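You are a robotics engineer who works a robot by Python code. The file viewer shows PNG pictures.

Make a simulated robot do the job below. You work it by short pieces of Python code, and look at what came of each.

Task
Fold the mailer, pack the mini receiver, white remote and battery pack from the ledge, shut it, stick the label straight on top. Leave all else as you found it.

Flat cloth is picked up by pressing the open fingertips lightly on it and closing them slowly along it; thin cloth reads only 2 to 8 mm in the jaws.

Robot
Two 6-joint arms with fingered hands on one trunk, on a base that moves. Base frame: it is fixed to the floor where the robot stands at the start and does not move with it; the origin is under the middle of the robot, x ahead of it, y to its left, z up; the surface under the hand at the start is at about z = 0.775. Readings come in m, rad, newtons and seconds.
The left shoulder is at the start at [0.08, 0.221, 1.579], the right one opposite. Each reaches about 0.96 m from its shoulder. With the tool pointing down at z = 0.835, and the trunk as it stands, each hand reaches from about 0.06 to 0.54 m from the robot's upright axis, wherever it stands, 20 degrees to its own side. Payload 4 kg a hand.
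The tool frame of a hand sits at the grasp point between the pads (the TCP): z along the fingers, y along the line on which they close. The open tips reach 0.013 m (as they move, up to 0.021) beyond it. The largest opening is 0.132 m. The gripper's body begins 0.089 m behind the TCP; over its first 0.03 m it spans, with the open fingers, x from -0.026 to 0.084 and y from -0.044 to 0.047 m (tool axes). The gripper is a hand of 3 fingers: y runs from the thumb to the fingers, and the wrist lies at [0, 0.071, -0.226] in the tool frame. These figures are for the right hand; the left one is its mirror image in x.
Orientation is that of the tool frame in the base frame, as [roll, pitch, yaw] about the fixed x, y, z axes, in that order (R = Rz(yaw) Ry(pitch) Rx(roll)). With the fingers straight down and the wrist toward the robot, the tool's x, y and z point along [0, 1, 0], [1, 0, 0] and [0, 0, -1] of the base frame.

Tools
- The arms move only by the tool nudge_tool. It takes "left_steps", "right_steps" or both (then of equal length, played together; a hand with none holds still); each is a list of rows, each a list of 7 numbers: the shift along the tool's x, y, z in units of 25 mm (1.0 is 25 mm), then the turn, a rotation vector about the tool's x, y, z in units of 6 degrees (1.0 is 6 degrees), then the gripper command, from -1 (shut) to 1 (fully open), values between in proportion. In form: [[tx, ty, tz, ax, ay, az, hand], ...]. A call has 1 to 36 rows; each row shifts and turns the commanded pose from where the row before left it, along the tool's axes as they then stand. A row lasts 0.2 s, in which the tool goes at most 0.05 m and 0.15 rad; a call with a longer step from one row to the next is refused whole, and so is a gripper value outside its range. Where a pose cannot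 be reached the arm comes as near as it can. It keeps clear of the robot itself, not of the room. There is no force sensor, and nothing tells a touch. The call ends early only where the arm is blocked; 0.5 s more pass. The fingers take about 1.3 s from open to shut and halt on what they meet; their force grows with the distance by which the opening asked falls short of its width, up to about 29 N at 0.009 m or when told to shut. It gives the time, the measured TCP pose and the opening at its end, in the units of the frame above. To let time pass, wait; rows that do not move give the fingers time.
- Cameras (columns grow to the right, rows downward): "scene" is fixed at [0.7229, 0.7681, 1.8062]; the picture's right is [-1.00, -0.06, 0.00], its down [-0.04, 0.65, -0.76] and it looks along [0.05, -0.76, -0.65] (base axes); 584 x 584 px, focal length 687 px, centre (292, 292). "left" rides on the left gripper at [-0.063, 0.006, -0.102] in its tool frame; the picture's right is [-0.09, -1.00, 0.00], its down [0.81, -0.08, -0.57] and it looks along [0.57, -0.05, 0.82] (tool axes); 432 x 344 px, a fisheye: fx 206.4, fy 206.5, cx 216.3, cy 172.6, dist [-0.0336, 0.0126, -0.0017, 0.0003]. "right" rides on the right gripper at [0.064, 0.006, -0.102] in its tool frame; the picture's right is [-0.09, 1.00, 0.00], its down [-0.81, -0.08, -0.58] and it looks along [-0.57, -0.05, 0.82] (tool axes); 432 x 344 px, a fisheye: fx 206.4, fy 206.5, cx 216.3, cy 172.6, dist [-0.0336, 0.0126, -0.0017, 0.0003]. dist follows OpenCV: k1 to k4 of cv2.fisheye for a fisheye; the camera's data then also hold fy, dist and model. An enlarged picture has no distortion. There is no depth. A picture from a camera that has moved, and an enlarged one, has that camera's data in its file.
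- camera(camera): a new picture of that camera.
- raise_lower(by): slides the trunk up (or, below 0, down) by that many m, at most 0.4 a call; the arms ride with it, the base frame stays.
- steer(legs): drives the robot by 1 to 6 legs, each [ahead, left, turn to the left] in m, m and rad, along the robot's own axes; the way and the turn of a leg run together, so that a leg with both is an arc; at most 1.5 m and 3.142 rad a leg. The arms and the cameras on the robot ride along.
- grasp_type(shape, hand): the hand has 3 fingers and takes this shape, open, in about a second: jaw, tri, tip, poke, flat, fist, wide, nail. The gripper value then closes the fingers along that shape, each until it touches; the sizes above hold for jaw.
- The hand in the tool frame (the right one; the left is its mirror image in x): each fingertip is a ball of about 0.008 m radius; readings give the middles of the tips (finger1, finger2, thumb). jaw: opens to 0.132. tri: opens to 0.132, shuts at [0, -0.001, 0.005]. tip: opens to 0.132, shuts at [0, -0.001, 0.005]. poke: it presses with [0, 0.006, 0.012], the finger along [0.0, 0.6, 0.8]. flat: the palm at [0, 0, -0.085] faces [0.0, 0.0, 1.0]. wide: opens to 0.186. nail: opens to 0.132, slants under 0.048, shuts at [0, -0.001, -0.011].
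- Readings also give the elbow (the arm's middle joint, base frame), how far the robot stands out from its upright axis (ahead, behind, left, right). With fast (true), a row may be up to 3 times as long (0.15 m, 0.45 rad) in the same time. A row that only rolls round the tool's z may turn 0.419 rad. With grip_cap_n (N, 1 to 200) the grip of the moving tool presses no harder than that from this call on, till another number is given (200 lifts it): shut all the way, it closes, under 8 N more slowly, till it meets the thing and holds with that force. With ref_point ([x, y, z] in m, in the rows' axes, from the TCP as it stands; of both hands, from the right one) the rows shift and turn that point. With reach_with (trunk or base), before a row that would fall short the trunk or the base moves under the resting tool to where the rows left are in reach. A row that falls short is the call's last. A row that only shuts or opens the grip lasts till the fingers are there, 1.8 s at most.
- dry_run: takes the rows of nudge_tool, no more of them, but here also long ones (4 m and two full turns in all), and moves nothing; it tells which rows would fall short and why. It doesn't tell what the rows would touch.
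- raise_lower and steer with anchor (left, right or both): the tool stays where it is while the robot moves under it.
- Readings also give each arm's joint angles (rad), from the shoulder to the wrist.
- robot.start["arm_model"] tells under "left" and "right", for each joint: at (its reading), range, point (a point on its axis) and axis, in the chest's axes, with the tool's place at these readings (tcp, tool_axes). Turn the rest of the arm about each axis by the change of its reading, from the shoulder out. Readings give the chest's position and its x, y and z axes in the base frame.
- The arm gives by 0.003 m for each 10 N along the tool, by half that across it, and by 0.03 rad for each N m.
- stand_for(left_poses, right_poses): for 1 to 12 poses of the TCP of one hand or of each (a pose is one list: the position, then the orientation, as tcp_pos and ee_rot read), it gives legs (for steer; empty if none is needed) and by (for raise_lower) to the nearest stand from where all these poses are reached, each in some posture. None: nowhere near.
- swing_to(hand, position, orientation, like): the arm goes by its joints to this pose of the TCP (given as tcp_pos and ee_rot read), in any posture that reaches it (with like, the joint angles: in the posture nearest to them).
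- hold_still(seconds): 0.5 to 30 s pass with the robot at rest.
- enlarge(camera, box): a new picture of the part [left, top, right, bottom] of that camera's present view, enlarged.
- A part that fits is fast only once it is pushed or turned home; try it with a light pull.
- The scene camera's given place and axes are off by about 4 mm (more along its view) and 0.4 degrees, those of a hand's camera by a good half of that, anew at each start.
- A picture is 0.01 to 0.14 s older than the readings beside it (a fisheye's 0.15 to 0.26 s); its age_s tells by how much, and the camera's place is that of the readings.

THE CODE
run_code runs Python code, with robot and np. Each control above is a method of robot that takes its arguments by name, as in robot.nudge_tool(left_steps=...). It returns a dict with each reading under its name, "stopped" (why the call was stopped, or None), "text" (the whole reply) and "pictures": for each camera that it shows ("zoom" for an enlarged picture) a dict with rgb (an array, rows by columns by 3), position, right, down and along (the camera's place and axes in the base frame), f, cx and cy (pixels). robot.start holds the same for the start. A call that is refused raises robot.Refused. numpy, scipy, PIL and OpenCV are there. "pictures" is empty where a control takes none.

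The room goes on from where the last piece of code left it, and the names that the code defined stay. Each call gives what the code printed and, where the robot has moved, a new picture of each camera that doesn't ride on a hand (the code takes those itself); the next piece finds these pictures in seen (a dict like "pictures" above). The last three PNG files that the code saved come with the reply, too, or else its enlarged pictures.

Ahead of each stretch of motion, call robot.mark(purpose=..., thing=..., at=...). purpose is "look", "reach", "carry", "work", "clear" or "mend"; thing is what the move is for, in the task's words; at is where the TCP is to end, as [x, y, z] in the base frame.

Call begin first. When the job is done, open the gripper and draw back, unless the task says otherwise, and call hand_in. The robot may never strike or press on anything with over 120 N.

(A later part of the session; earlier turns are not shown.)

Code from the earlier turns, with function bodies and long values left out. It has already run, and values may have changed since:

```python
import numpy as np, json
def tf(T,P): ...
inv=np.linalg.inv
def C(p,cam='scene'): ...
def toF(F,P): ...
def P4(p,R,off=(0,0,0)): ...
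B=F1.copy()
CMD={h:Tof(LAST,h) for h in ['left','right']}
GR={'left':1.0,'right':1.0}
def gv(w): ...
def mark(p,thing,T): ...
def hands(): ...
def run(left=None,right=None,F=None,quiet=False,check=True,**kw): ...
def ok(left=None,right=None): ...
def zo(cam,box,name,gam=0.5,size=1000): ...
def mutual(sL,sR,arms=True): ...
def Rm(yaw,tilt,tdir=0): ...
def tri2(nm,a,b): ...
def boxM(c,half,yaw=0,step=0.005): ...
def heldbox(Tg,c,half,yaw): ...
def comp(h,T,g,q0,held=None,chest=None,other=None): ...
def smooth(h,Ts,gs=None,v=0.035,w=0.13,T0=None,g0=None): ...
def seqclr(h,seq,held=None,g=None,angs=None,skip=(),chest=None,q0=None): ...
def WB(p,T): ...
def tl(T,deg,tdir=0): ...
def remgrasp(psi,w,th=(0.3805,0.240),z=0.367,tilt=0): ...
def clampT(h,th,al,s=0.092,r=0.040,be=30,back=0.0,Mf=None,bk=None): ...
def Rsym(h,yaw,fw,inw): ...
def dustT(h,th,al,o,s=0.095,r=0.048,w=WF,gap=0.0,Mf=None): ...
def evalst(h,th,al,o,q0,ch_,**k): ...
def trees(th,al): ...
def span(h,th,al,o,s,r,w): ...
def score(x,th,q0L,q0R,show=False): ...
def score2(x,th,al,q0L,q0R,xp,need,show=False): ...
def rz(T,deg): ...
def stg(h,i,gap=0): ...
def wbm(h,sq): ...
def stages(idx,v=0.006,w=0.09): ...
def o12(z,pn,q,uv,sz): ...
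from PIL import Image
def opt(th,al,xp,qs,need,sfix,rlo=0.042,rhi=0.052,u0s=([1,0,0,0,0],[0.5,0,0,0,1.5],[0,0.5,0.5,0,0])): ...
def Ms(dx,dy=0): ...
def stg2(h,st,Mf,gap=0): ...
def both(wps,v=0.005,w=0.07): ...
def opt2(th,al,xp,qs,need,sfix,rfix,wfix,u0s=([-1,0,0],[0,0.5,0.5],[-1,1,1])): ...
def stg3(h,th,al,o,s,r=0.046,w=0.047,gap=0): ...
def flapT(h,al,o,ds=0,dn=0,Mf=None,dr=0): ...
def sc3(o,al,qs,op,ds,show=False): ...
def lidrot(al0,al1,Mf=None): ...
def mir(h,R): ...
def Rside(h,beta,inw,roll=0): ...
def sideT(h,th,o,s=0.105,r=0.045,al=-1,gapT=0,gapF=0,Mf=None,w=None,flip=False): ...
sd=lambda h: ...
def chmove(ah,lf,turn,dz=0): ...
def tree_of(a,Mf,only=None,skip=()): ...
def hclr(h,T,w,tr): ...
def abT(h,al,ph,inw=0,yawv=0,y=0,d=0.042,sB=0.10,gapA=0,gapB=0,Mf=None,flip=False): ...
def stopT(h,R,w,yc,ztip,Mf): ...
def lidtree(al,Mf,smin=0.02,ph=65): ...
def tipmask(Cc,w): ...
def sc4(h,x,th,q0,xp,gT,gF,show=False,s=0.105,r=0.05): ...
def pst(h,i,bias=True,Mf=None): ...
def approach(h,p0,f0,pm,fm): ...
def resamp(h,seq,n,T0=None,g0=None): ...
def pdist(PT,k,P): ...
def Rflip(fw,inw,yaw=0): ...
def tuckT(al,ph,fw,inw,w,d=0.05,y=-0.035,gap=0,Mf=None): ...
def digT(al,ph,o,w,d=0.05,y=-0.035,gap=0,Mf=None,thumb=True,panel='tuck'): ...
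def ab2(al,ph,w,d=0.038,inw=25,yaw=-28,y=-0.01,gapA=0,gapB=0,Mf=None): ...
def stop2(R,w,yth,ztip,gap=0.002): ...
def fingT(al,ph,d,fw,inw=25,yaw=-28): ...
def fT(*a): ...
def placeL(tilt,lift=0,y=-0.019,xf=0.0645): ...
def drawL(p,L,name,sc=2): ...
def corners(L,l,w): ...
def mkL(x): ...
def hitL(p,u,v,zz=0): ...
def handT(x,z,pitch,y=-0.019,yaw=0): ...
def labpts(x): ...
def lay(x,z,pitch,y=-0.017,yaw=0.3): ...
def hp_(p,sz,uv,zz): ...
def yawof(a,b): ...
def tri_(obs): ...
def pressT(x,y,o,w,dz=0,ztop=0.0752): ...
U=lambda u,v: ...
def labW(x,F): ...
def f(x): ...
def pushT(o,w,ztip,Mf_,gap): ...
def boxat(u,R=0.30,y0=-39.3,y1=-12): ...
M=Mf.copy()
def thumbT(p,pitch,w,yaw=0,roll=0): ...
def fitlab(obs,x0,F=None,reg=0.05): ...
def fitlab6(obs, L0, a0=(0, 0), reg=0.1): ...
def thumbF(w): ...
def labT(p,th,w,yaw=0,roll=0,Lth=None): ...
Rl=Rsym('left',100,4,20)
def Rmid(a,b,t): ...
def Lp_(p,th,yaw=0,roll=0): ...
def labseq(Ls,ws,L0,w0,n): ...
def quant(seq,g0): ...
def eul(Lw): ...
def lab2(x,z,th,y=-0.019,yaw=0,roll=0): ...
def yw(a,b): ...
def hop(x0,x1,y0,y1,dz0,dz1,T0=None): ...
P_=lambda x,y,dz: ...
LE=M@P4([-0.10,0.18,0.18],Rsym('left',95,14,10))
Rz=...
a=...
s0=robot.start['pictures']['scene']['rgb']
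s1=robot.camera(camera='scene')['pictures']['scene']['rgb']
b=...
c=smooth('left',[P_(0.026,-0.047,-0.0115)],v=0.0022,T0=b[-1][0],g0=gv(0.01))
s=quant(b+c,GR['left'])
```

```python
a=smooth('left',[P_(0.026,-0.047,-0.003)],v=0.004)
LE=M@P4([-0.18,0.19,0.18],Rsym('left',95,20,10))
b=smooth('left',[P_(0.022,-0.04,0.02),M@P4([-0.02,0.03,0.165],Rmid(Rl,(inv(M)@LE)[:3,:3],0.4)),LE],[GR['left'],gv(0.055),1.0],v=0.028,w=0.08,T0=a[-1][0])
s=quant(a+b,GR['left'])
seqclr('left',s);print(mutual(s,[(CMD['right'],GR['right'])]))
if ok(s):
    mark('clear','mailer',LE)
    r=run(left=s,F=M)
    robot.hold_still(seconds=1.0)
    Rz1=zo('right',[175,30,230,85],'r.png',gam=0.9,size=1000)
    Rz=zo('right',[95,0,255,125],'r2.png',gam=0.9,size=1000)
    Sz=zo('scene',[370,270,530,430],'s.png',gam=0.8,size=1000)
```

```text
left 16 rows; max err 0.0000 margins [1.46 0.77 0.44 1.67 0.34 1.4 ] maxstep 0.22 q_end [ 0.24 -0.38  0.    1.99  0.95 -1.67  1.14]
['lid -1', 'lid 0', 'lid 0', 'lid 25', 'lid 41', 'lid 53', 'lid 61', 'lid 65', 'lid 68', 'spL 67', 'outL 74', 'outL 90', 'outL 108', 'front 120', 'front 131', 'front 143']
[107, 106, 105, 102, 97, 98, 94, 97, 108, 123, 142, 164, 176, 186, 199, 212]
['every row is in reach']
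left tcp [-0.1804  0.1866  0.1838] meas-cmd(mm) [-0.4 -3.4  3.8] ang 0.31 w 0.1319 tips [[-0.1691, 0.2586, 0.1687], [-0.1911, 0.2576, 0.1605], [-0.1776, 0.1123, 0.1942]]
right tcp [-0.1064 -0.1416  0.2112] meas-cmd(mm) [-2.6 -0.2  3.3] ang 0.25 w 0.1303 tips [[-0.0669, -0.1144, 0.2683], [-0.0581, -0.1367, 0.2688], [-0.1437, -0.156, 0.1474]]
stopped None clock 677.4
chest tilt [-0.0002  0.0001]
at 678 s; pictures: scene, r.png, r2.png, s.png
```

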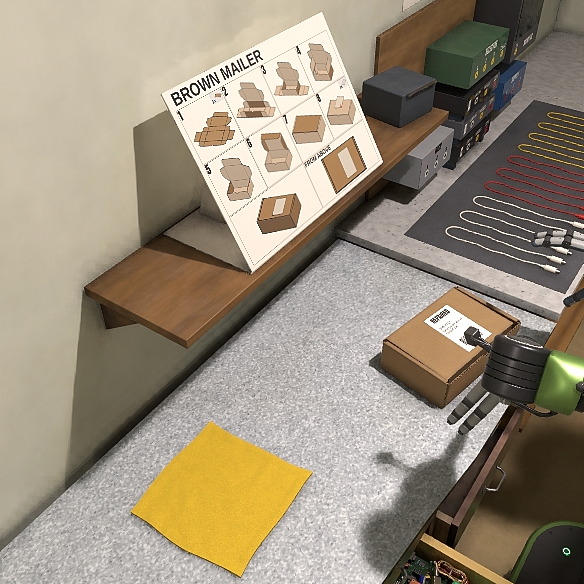

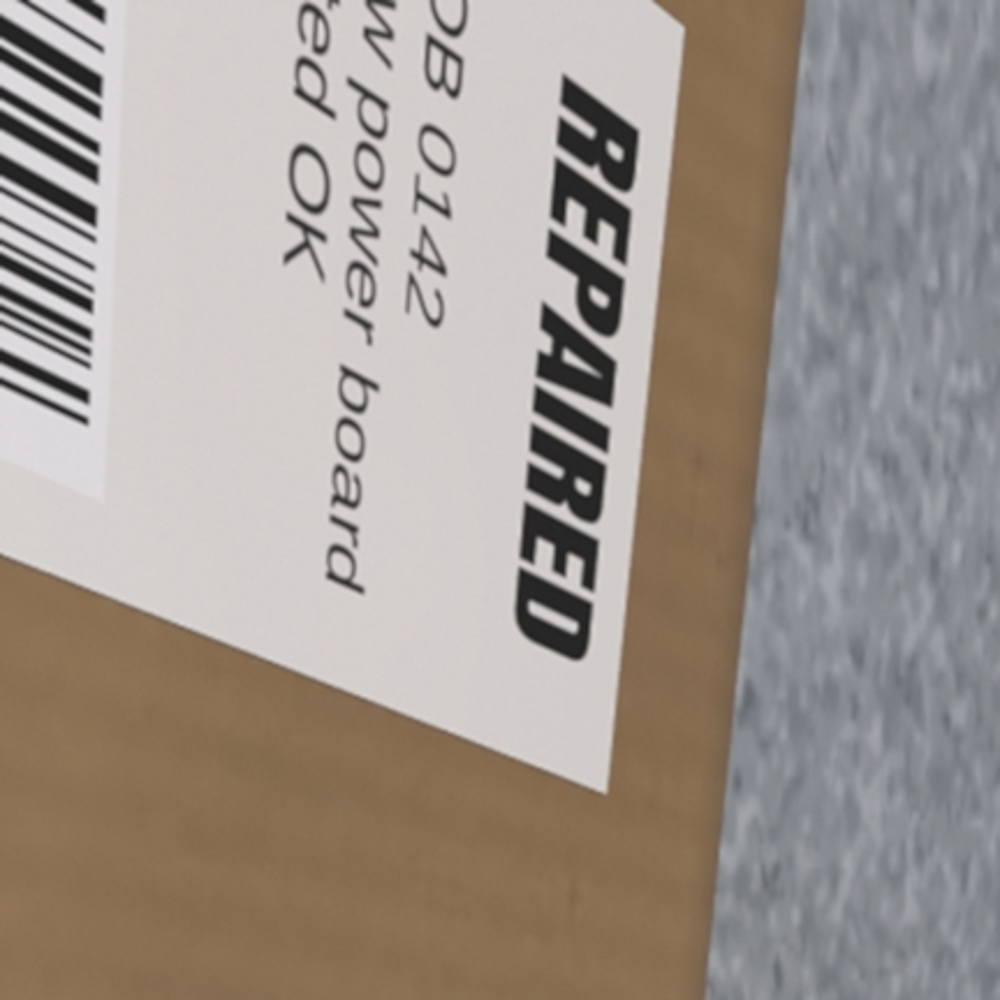

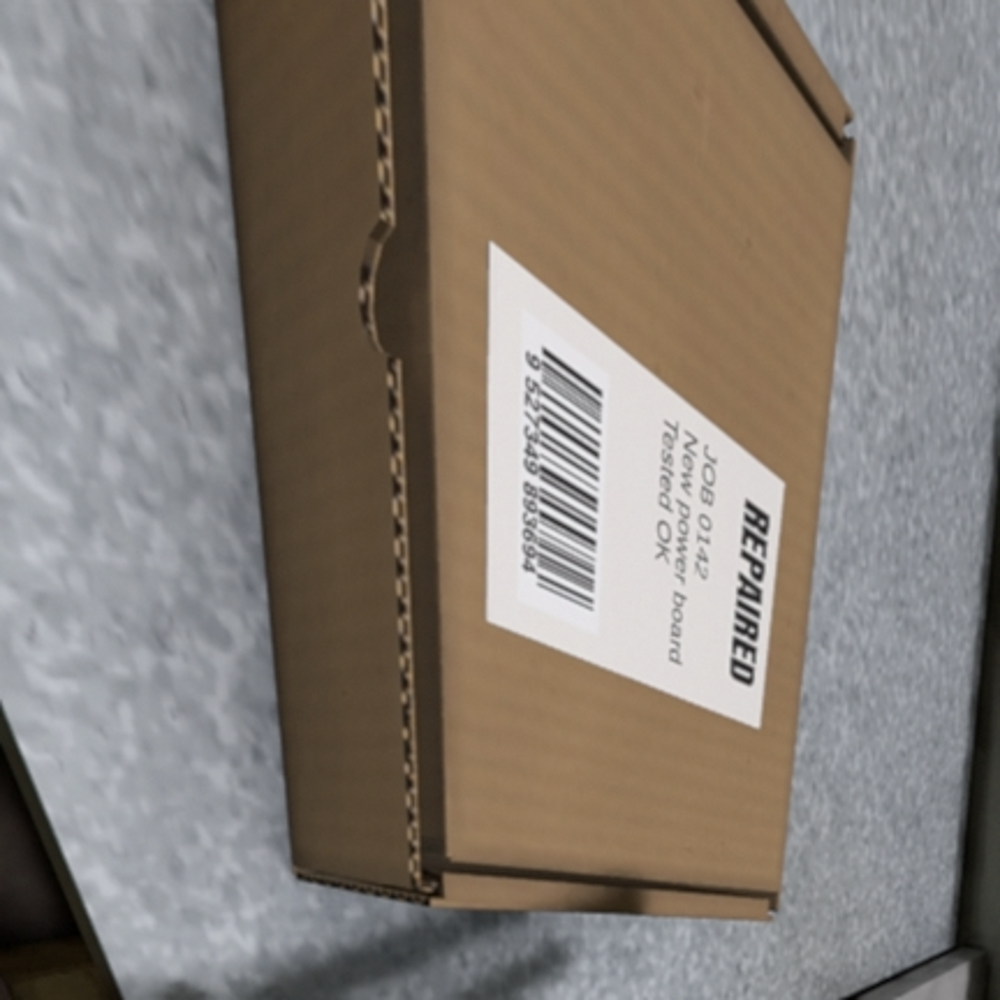

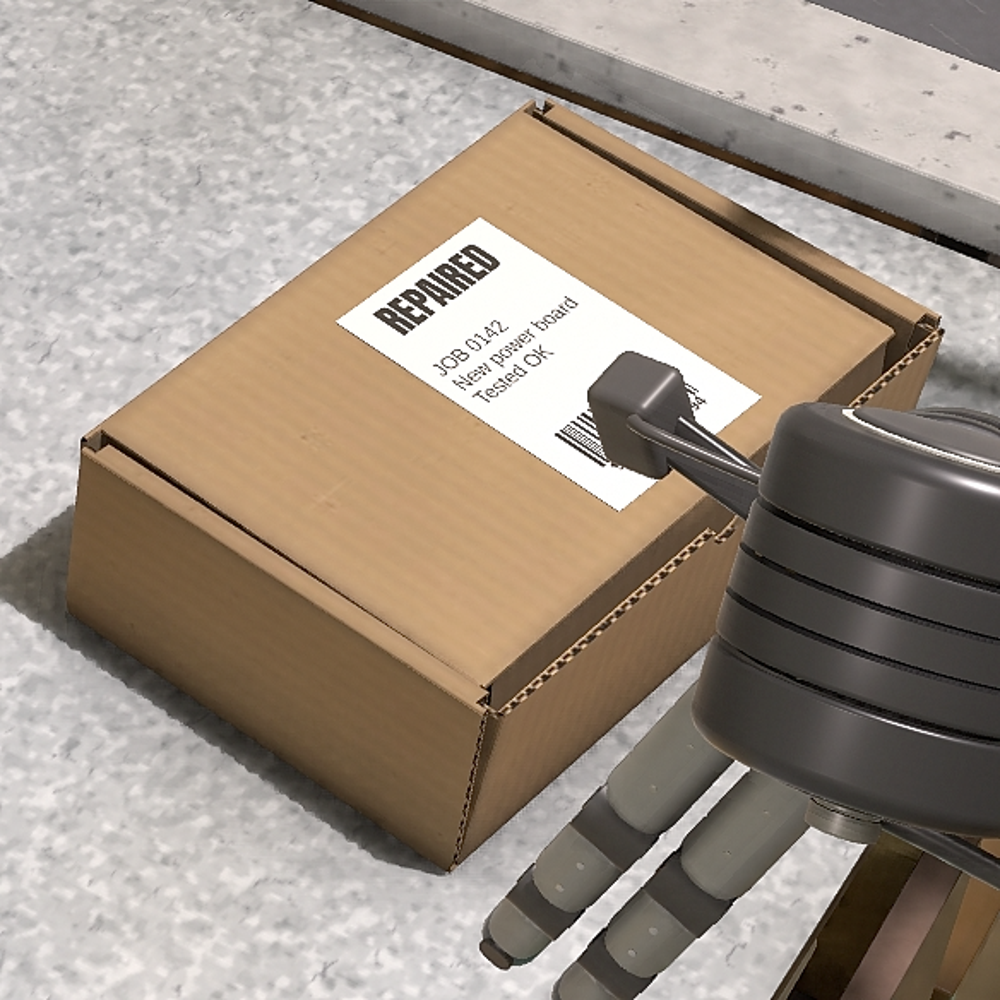

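```python
b=smooth('left',[M@P4([-0.09,0.08,0.16],Rmid(Rl,(inv(M)@LE)[:3,:3],0.4)),P_(-0.054,0.014,0.022),P_(-0.051,0.008,-0.002)],[gv(0.055),gv(0.01),gv(0.01)],v=0.024,w=0.08)
c=smooth('left',[P_(-0.051,0.008,-0.0135)],v=0.0024,T0=b[-1][0],g0=gv(0.01))
s1=quant(b+c,GR['left']);g=gv(0.01)
s1+=[s1[-1]]*2
s2=[(T,g) for T,_ in hop(-0.051,0.004,0.008,0.008,-0.0135,-0.013,T0=s1[-1][0])]
s=s1+s2
seqclr('left',s);print(mutual(s,[(CMD['right'],GR['right'])]),len(s))
if ok(s):
    mark('work','label',s[-1][0])
    r=run(left=s,F=M)
    Rz=zo('right',[95,0,255,125],'r.png',gam=0.9,size=1000)
    Lz=zo('left',[120,60,340,280],'l.png',gam=0.9,size=1000)
    Sz=zo('scene',[415,290,505,380],'s.png',gam=0.8,size=1000)
```

```text
left 34 rows; max err 0.0000 margins [1.55 0.81 0.6  1.72 0.39 1.42] maxstep 0.12 q_end [-0.3   0.36  0.    0.85  1.15 -1.17  1.37]
['front 134', 'front 124', 'outL 113', 'outL 93', 'outL 75', 'outL 63', 'front 57', 'front 51', 'front 44', 'lid 38', 'lid 24', 'lid 2', 'lid 0', 'lid 0', 'lid 0', 'lid -3', 'lid -5', 'lid -5', 'lid -5', 'lid -2', 'lid 0', 'lid 0', 'lid 7', 'lid 10', 'lid 11', 'lid 12', 'lid 11', 'lid 9', 'lid 6', 'lid 0', 'lid 0', 'lid -1', 'lid -3', 'lid -5']
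[200, 187, 177, 169, 162, 146, 132, 120, 112, 110, 114, 117, 118, 119, 120, 121, 122, 122, 122, 120, 119, 118, 116, 116, 118, 120, 124, 127, 131, 136, 137, 137, 138, 139] 34
['every row is in reach']
left tcp [ 0.0206 -0.0001  0.0874] meas-cmd(mm) [-1.1 -3.9  4.4] ang 0.60 w 0.011 tips [[0.0311, 0.0092, 0.0801], [0.0078, 0.0067, 0.0794], [0.0223, -0.0134, 0.0887]]
right tcp [-0.1062 -0.1414  0.211 ] meas-cmd(mm) [-2.4 -0.   3.1] ang 0.25 w 0.1303 tips [[-0.0667, -0.1142, 0.2681], [-0.0579, -0.1365, 0.2686], [-0.1435, -0.1558, 0.1472]]
stopped None clock 685.7
chest tilt [-0.0004  0.0001]
at 686 s; pictures: scene, r.png, l.png, s.png
```

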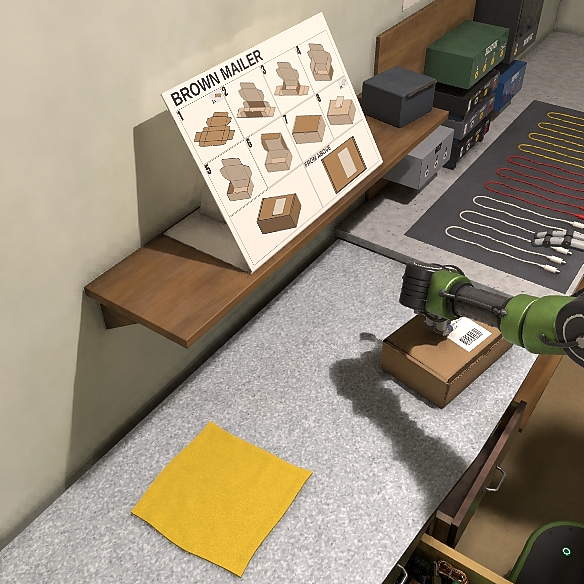

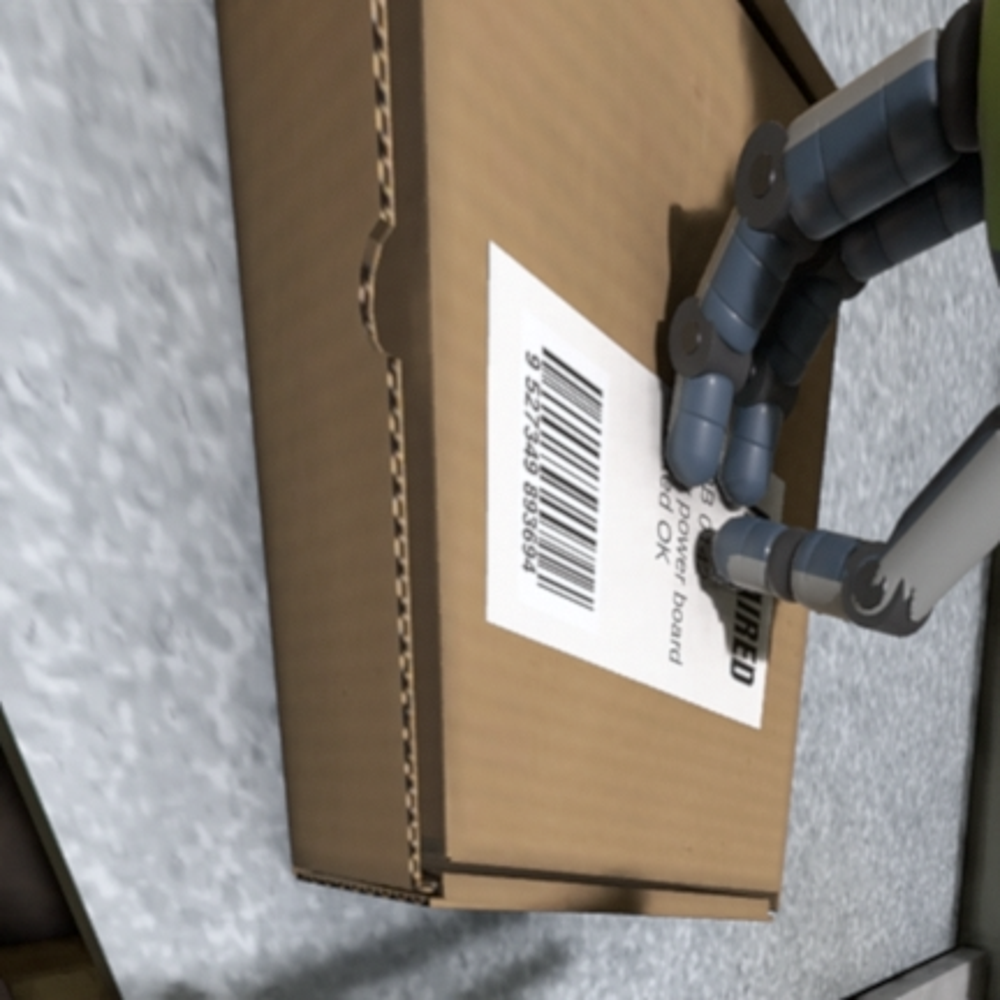

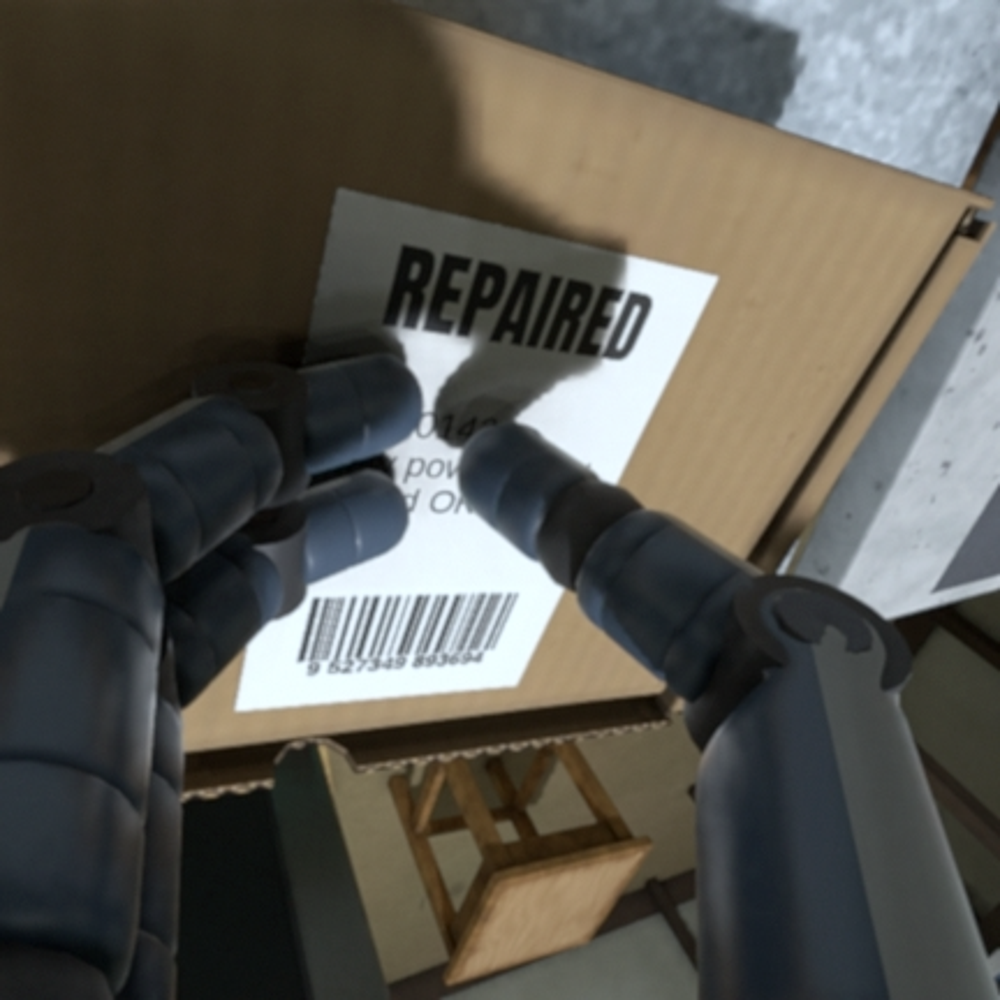

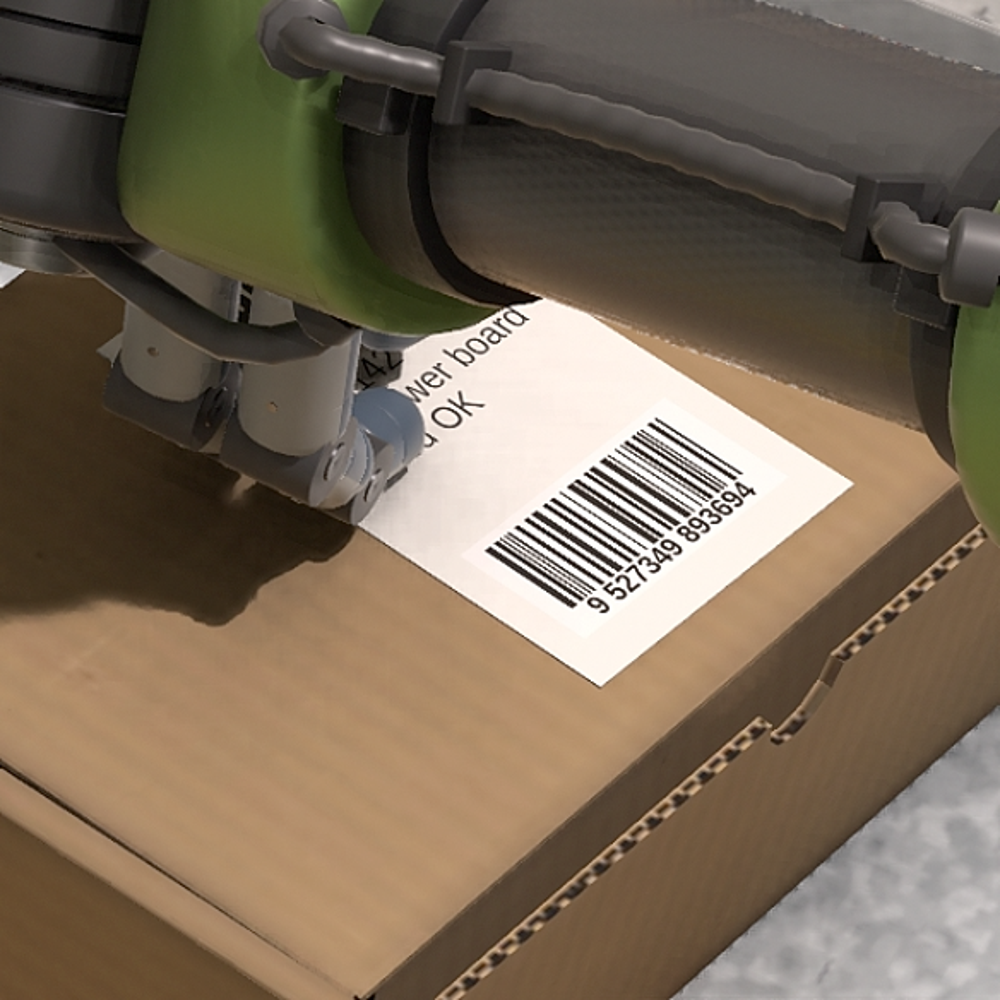

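```python
s=hop(0.004,-0.035,0.008,-0.042,-0.013,-0.014)
print(mutual(s,[(CMD['right'],GR['right'])]))
mark('work','label',s[-1][0])
r=run(left=s,F=M)
Lz=zo('left',[100,30,330,260],'l.png',gam=0.9,size=1000)
a=smooth('left',[P_(-0.035,-0.042,-0.003)],v=0.004)
LE=M@P4([-0.19,0.21,0.18],Rsym('left',95,20,10))
b=smooth('left',[P_(-0.038,-0.035,0.02),M@P4([-0.07,0.04,0.165],Rmid(Rl,(inv(M)@LE)[:3,:3],0.4)),LE],[GR['left'],gv(0.055),1.0],v=0.028,w=0.08,T0=a[-1][0])
s=quant(a+b,GR['left'])
seqclr('left',s);mm=mutual(s,[(CMD['right'],GR['right'])]);print(mm)
if min(mm)>30 and ok(s):
    mark('clear','mailer',LE)
    r=run(left=s,F=M)
    robot.hold_still(seconds=2.0)
    Rz=zo('right',[95,0,255,125],'r.png',gam=0.9,size=1000)
    Sz=zo('scene',[370,270,530,430],'s.png',gam=0.8,size=1000)
```

```text
[138, 137, 136, 129, 121, 114, 106, 99, 92, 85, 80, 80, 81, 82, 84, 85]
left tcp [-0.0183 -0.0488  0.0872] meas-cmd(mm) [-1.  -2.6  5.2] ang 0.51 w 0.0114 tips [[-0.0078, -0.0395, 0.0799], [-0.0311, -0.042, 0.0792], [-0.0166, -0.0621, 0.0885]]
right tcp [-0.1064 -0.1413  0.2111] meas-cmd(mm) [-2.6  0.1  3.2] ang 0.25 w 0.1303 tips [[-0.0669, -0.1141, 0.2682], [-0.0581, -0.1364, 0.2687], [-0.1437, -0.1557, 0.1473]]
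stopped None clock 689.6
chest tilt [-0.0002 -0.0001]
left 16 rows; max err 0.0000 margins [1.44 0.78 0.58 1.73 0.26 1.36] maxstep 0.14 q_end [ 0.33 -0.38  0.    1.99  0.94 -1.74  1.08]
['lid -2', 'lid 0', 'lid 1', 'lid 25', 'lid 41', 'lid 52', 'front 58', 'front 62', 'front 67', 'outL 73', 'outL 85', 'outL 102', 'front 121', 'front 130', 'front 140', 'front 151']
[83, 81, 79, 74, 78, 77, 84, 97, 116, 137, 157, 168, 181, 196, 214, 229]
['every row is in reach']
left tcp [-0.1903  0.2073  0.1841] meas-cmd(mm) [-0.3 -2.7  4.1] ang 0.40 w 0.1321 tips [[-0.1786, 0.2803, 0.1699], [-0.201, 0.2779, 0.1612], [-0.1874, 0.133, 0.1947]]
right tcp [-0.1063 -0.1416  0.2112] meas-cmd(mm) [-2.5 -0.2  3.3] ang 0.25 w 0.1303 tips [[-0.0668, -0.1143, 0.2683], [-0.058, -0.1366, 0.2688], [-0.1436, -0.1559, 0.1474]]
stopped None clock 694.0
chest tilt [-0.0003  0.0001]
at 696 s; pictures: scene, l.png, r.png, s.png
```

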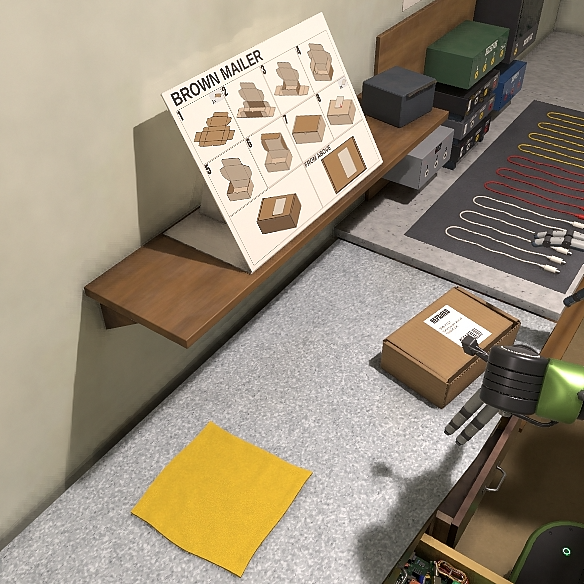

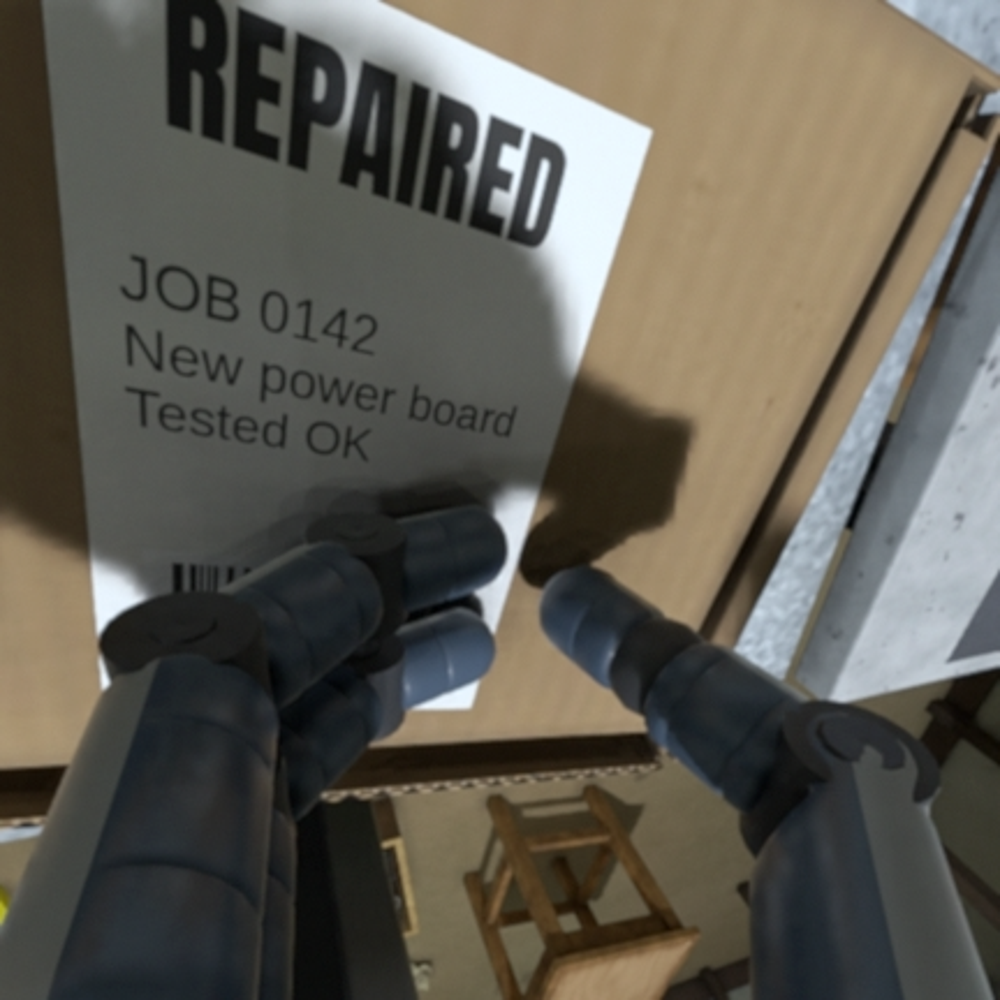

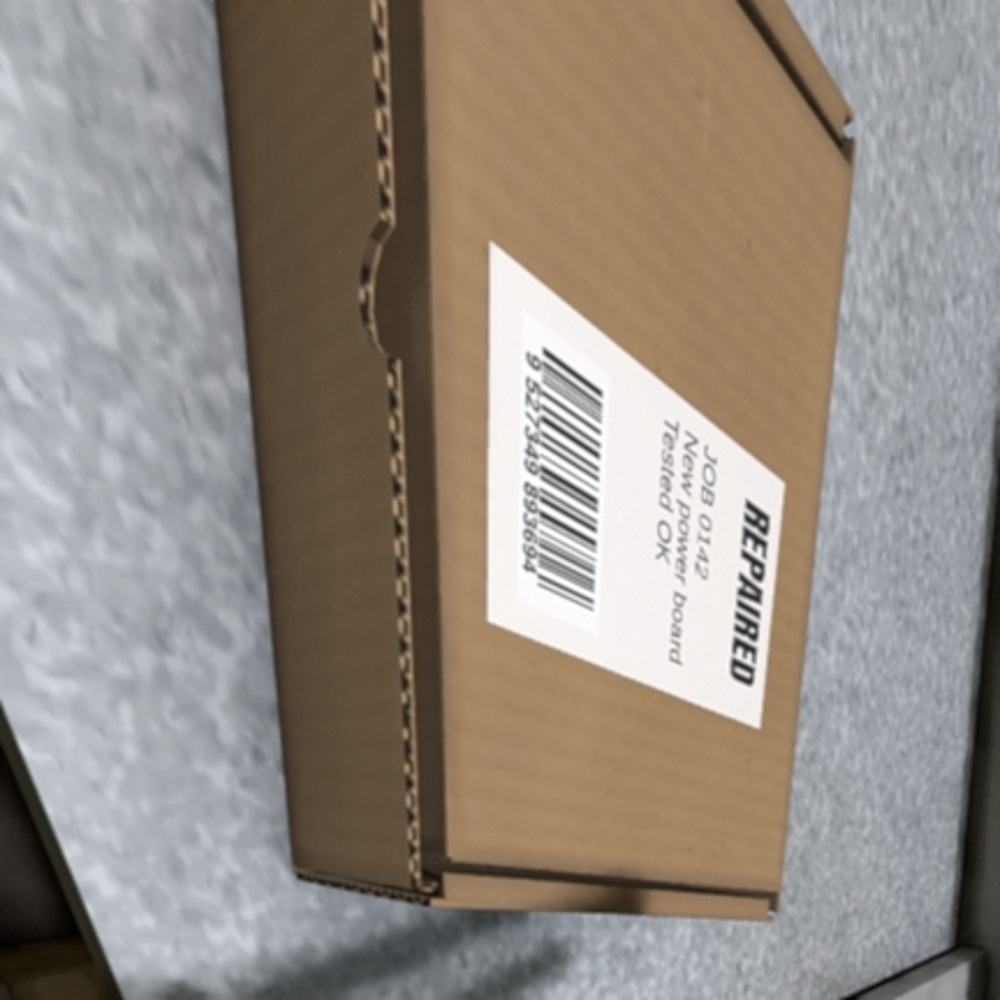

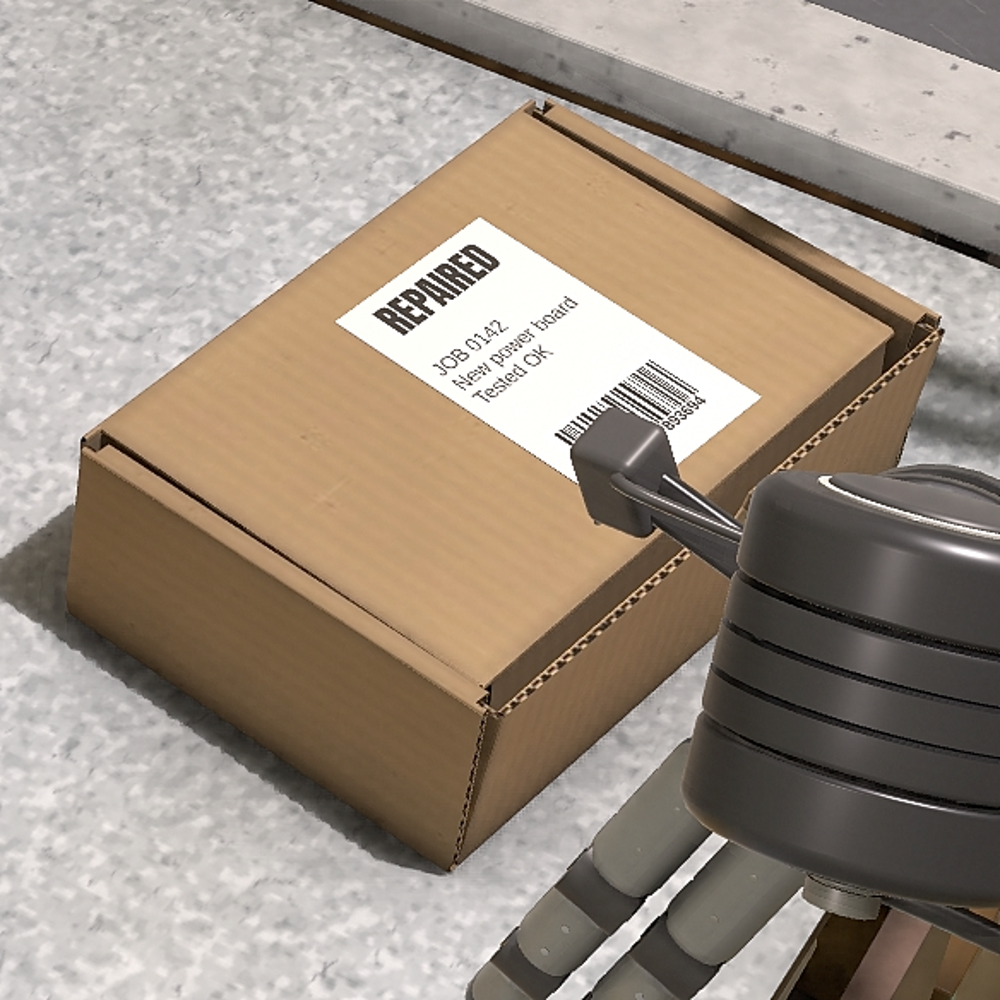

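```python
for nm,p,u1,u2 in (('near R',Rz,(490,240),(487,621)),('lidfront R',Rz,(422,0),(446,850)),('far R',Rz,(785,483),(760,728)),('back R',Rz,(854,145),(779,900)),('side R',Rz,(760,728),(487,621)),('lidside R',Rz,(777,890),(448,857)),('side S',Sz,(481,217),(762,398)),('lidside S',Sz,(530,114),(893,327)),('far S',Sz,(336,322),(481,217)),('back S',Sz,(102,428),(528,106))):
    a=hp_(p,1000,u1,0.0745);b=hp_(p,1000,u2,0.0745);print(nm,a,b,yw(a,b))
z=zo('scene',[225,125,385,285],'s.png',gam=1.0,size=1000)
print(toF(B,M[:3,3]),[toF(B,tf(M,[x,y,0])).round(3).tolist() for x in (-0.081,0.081) for y in (-0.126,0.126)])
```

```text
near R [-0.0557  0.0175  0.0745] [-0.0575 -0.0568  0.0745] -1.39
lidfront R [-0.0708  0.0454  0.0745] [-0.0705 -0.1123  0.0745] 0.11
far R [0.0594 0.0171 0.0745] [ 0.0576 -0.0579  0.0745] -1.37
back R [0.0795 0.114  0.0745] [ 0.0805 -0.1173  0.0745] 0.25
side R [ 0.0576 -0.0579  0.0745] [-0.0575 -0.0568  0.0745] -90.55
lidside R [ 0.0784 -0.1135  0.0745] [-0.07   -0.114   0.0745] -89.81
side S [ 0.0585 -0.0554  0.0745] [-0.0573 -0.0481  0.0745] -93.61
lidside S [ 0.0791 -0.1116  0.0745] [-0.0681 -0.1072  0.0745] -91.71
far S [0.0602 0.0211 0.0745] [ 0.0585 -0.0554  0.0745] -1.27
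back S [0.0813 0.1143 0.0745] [ 0.0822 -0.1147  0.0745] 0.23
[-0.032  -0.2049  0.002 ] [[-0.137, -0.312, 0.002], [-0.086, -0.065, 0.002], [0.022, -0.345, 0.002], [0.073, -0.098, 0.002]]
at 696 s; pictures: s.png
```

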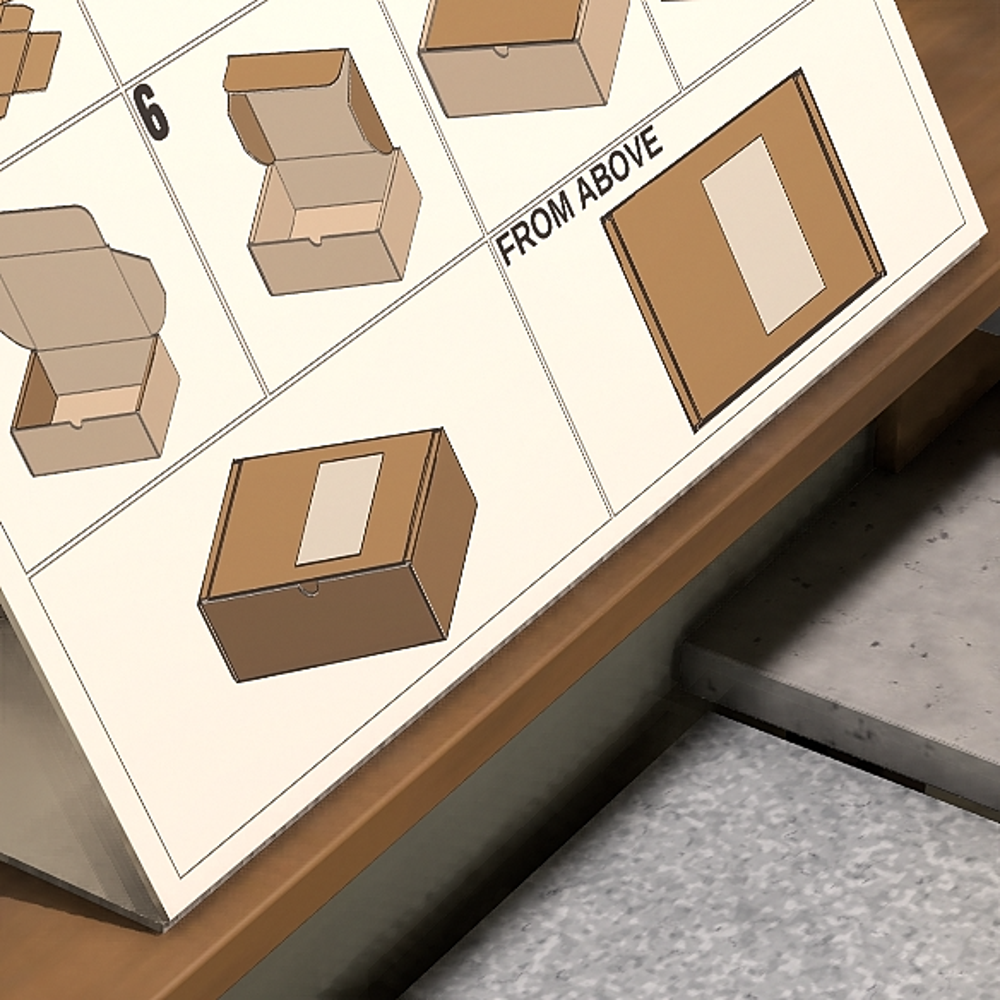

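Request:
hand_in()

```text
Handed in.
```

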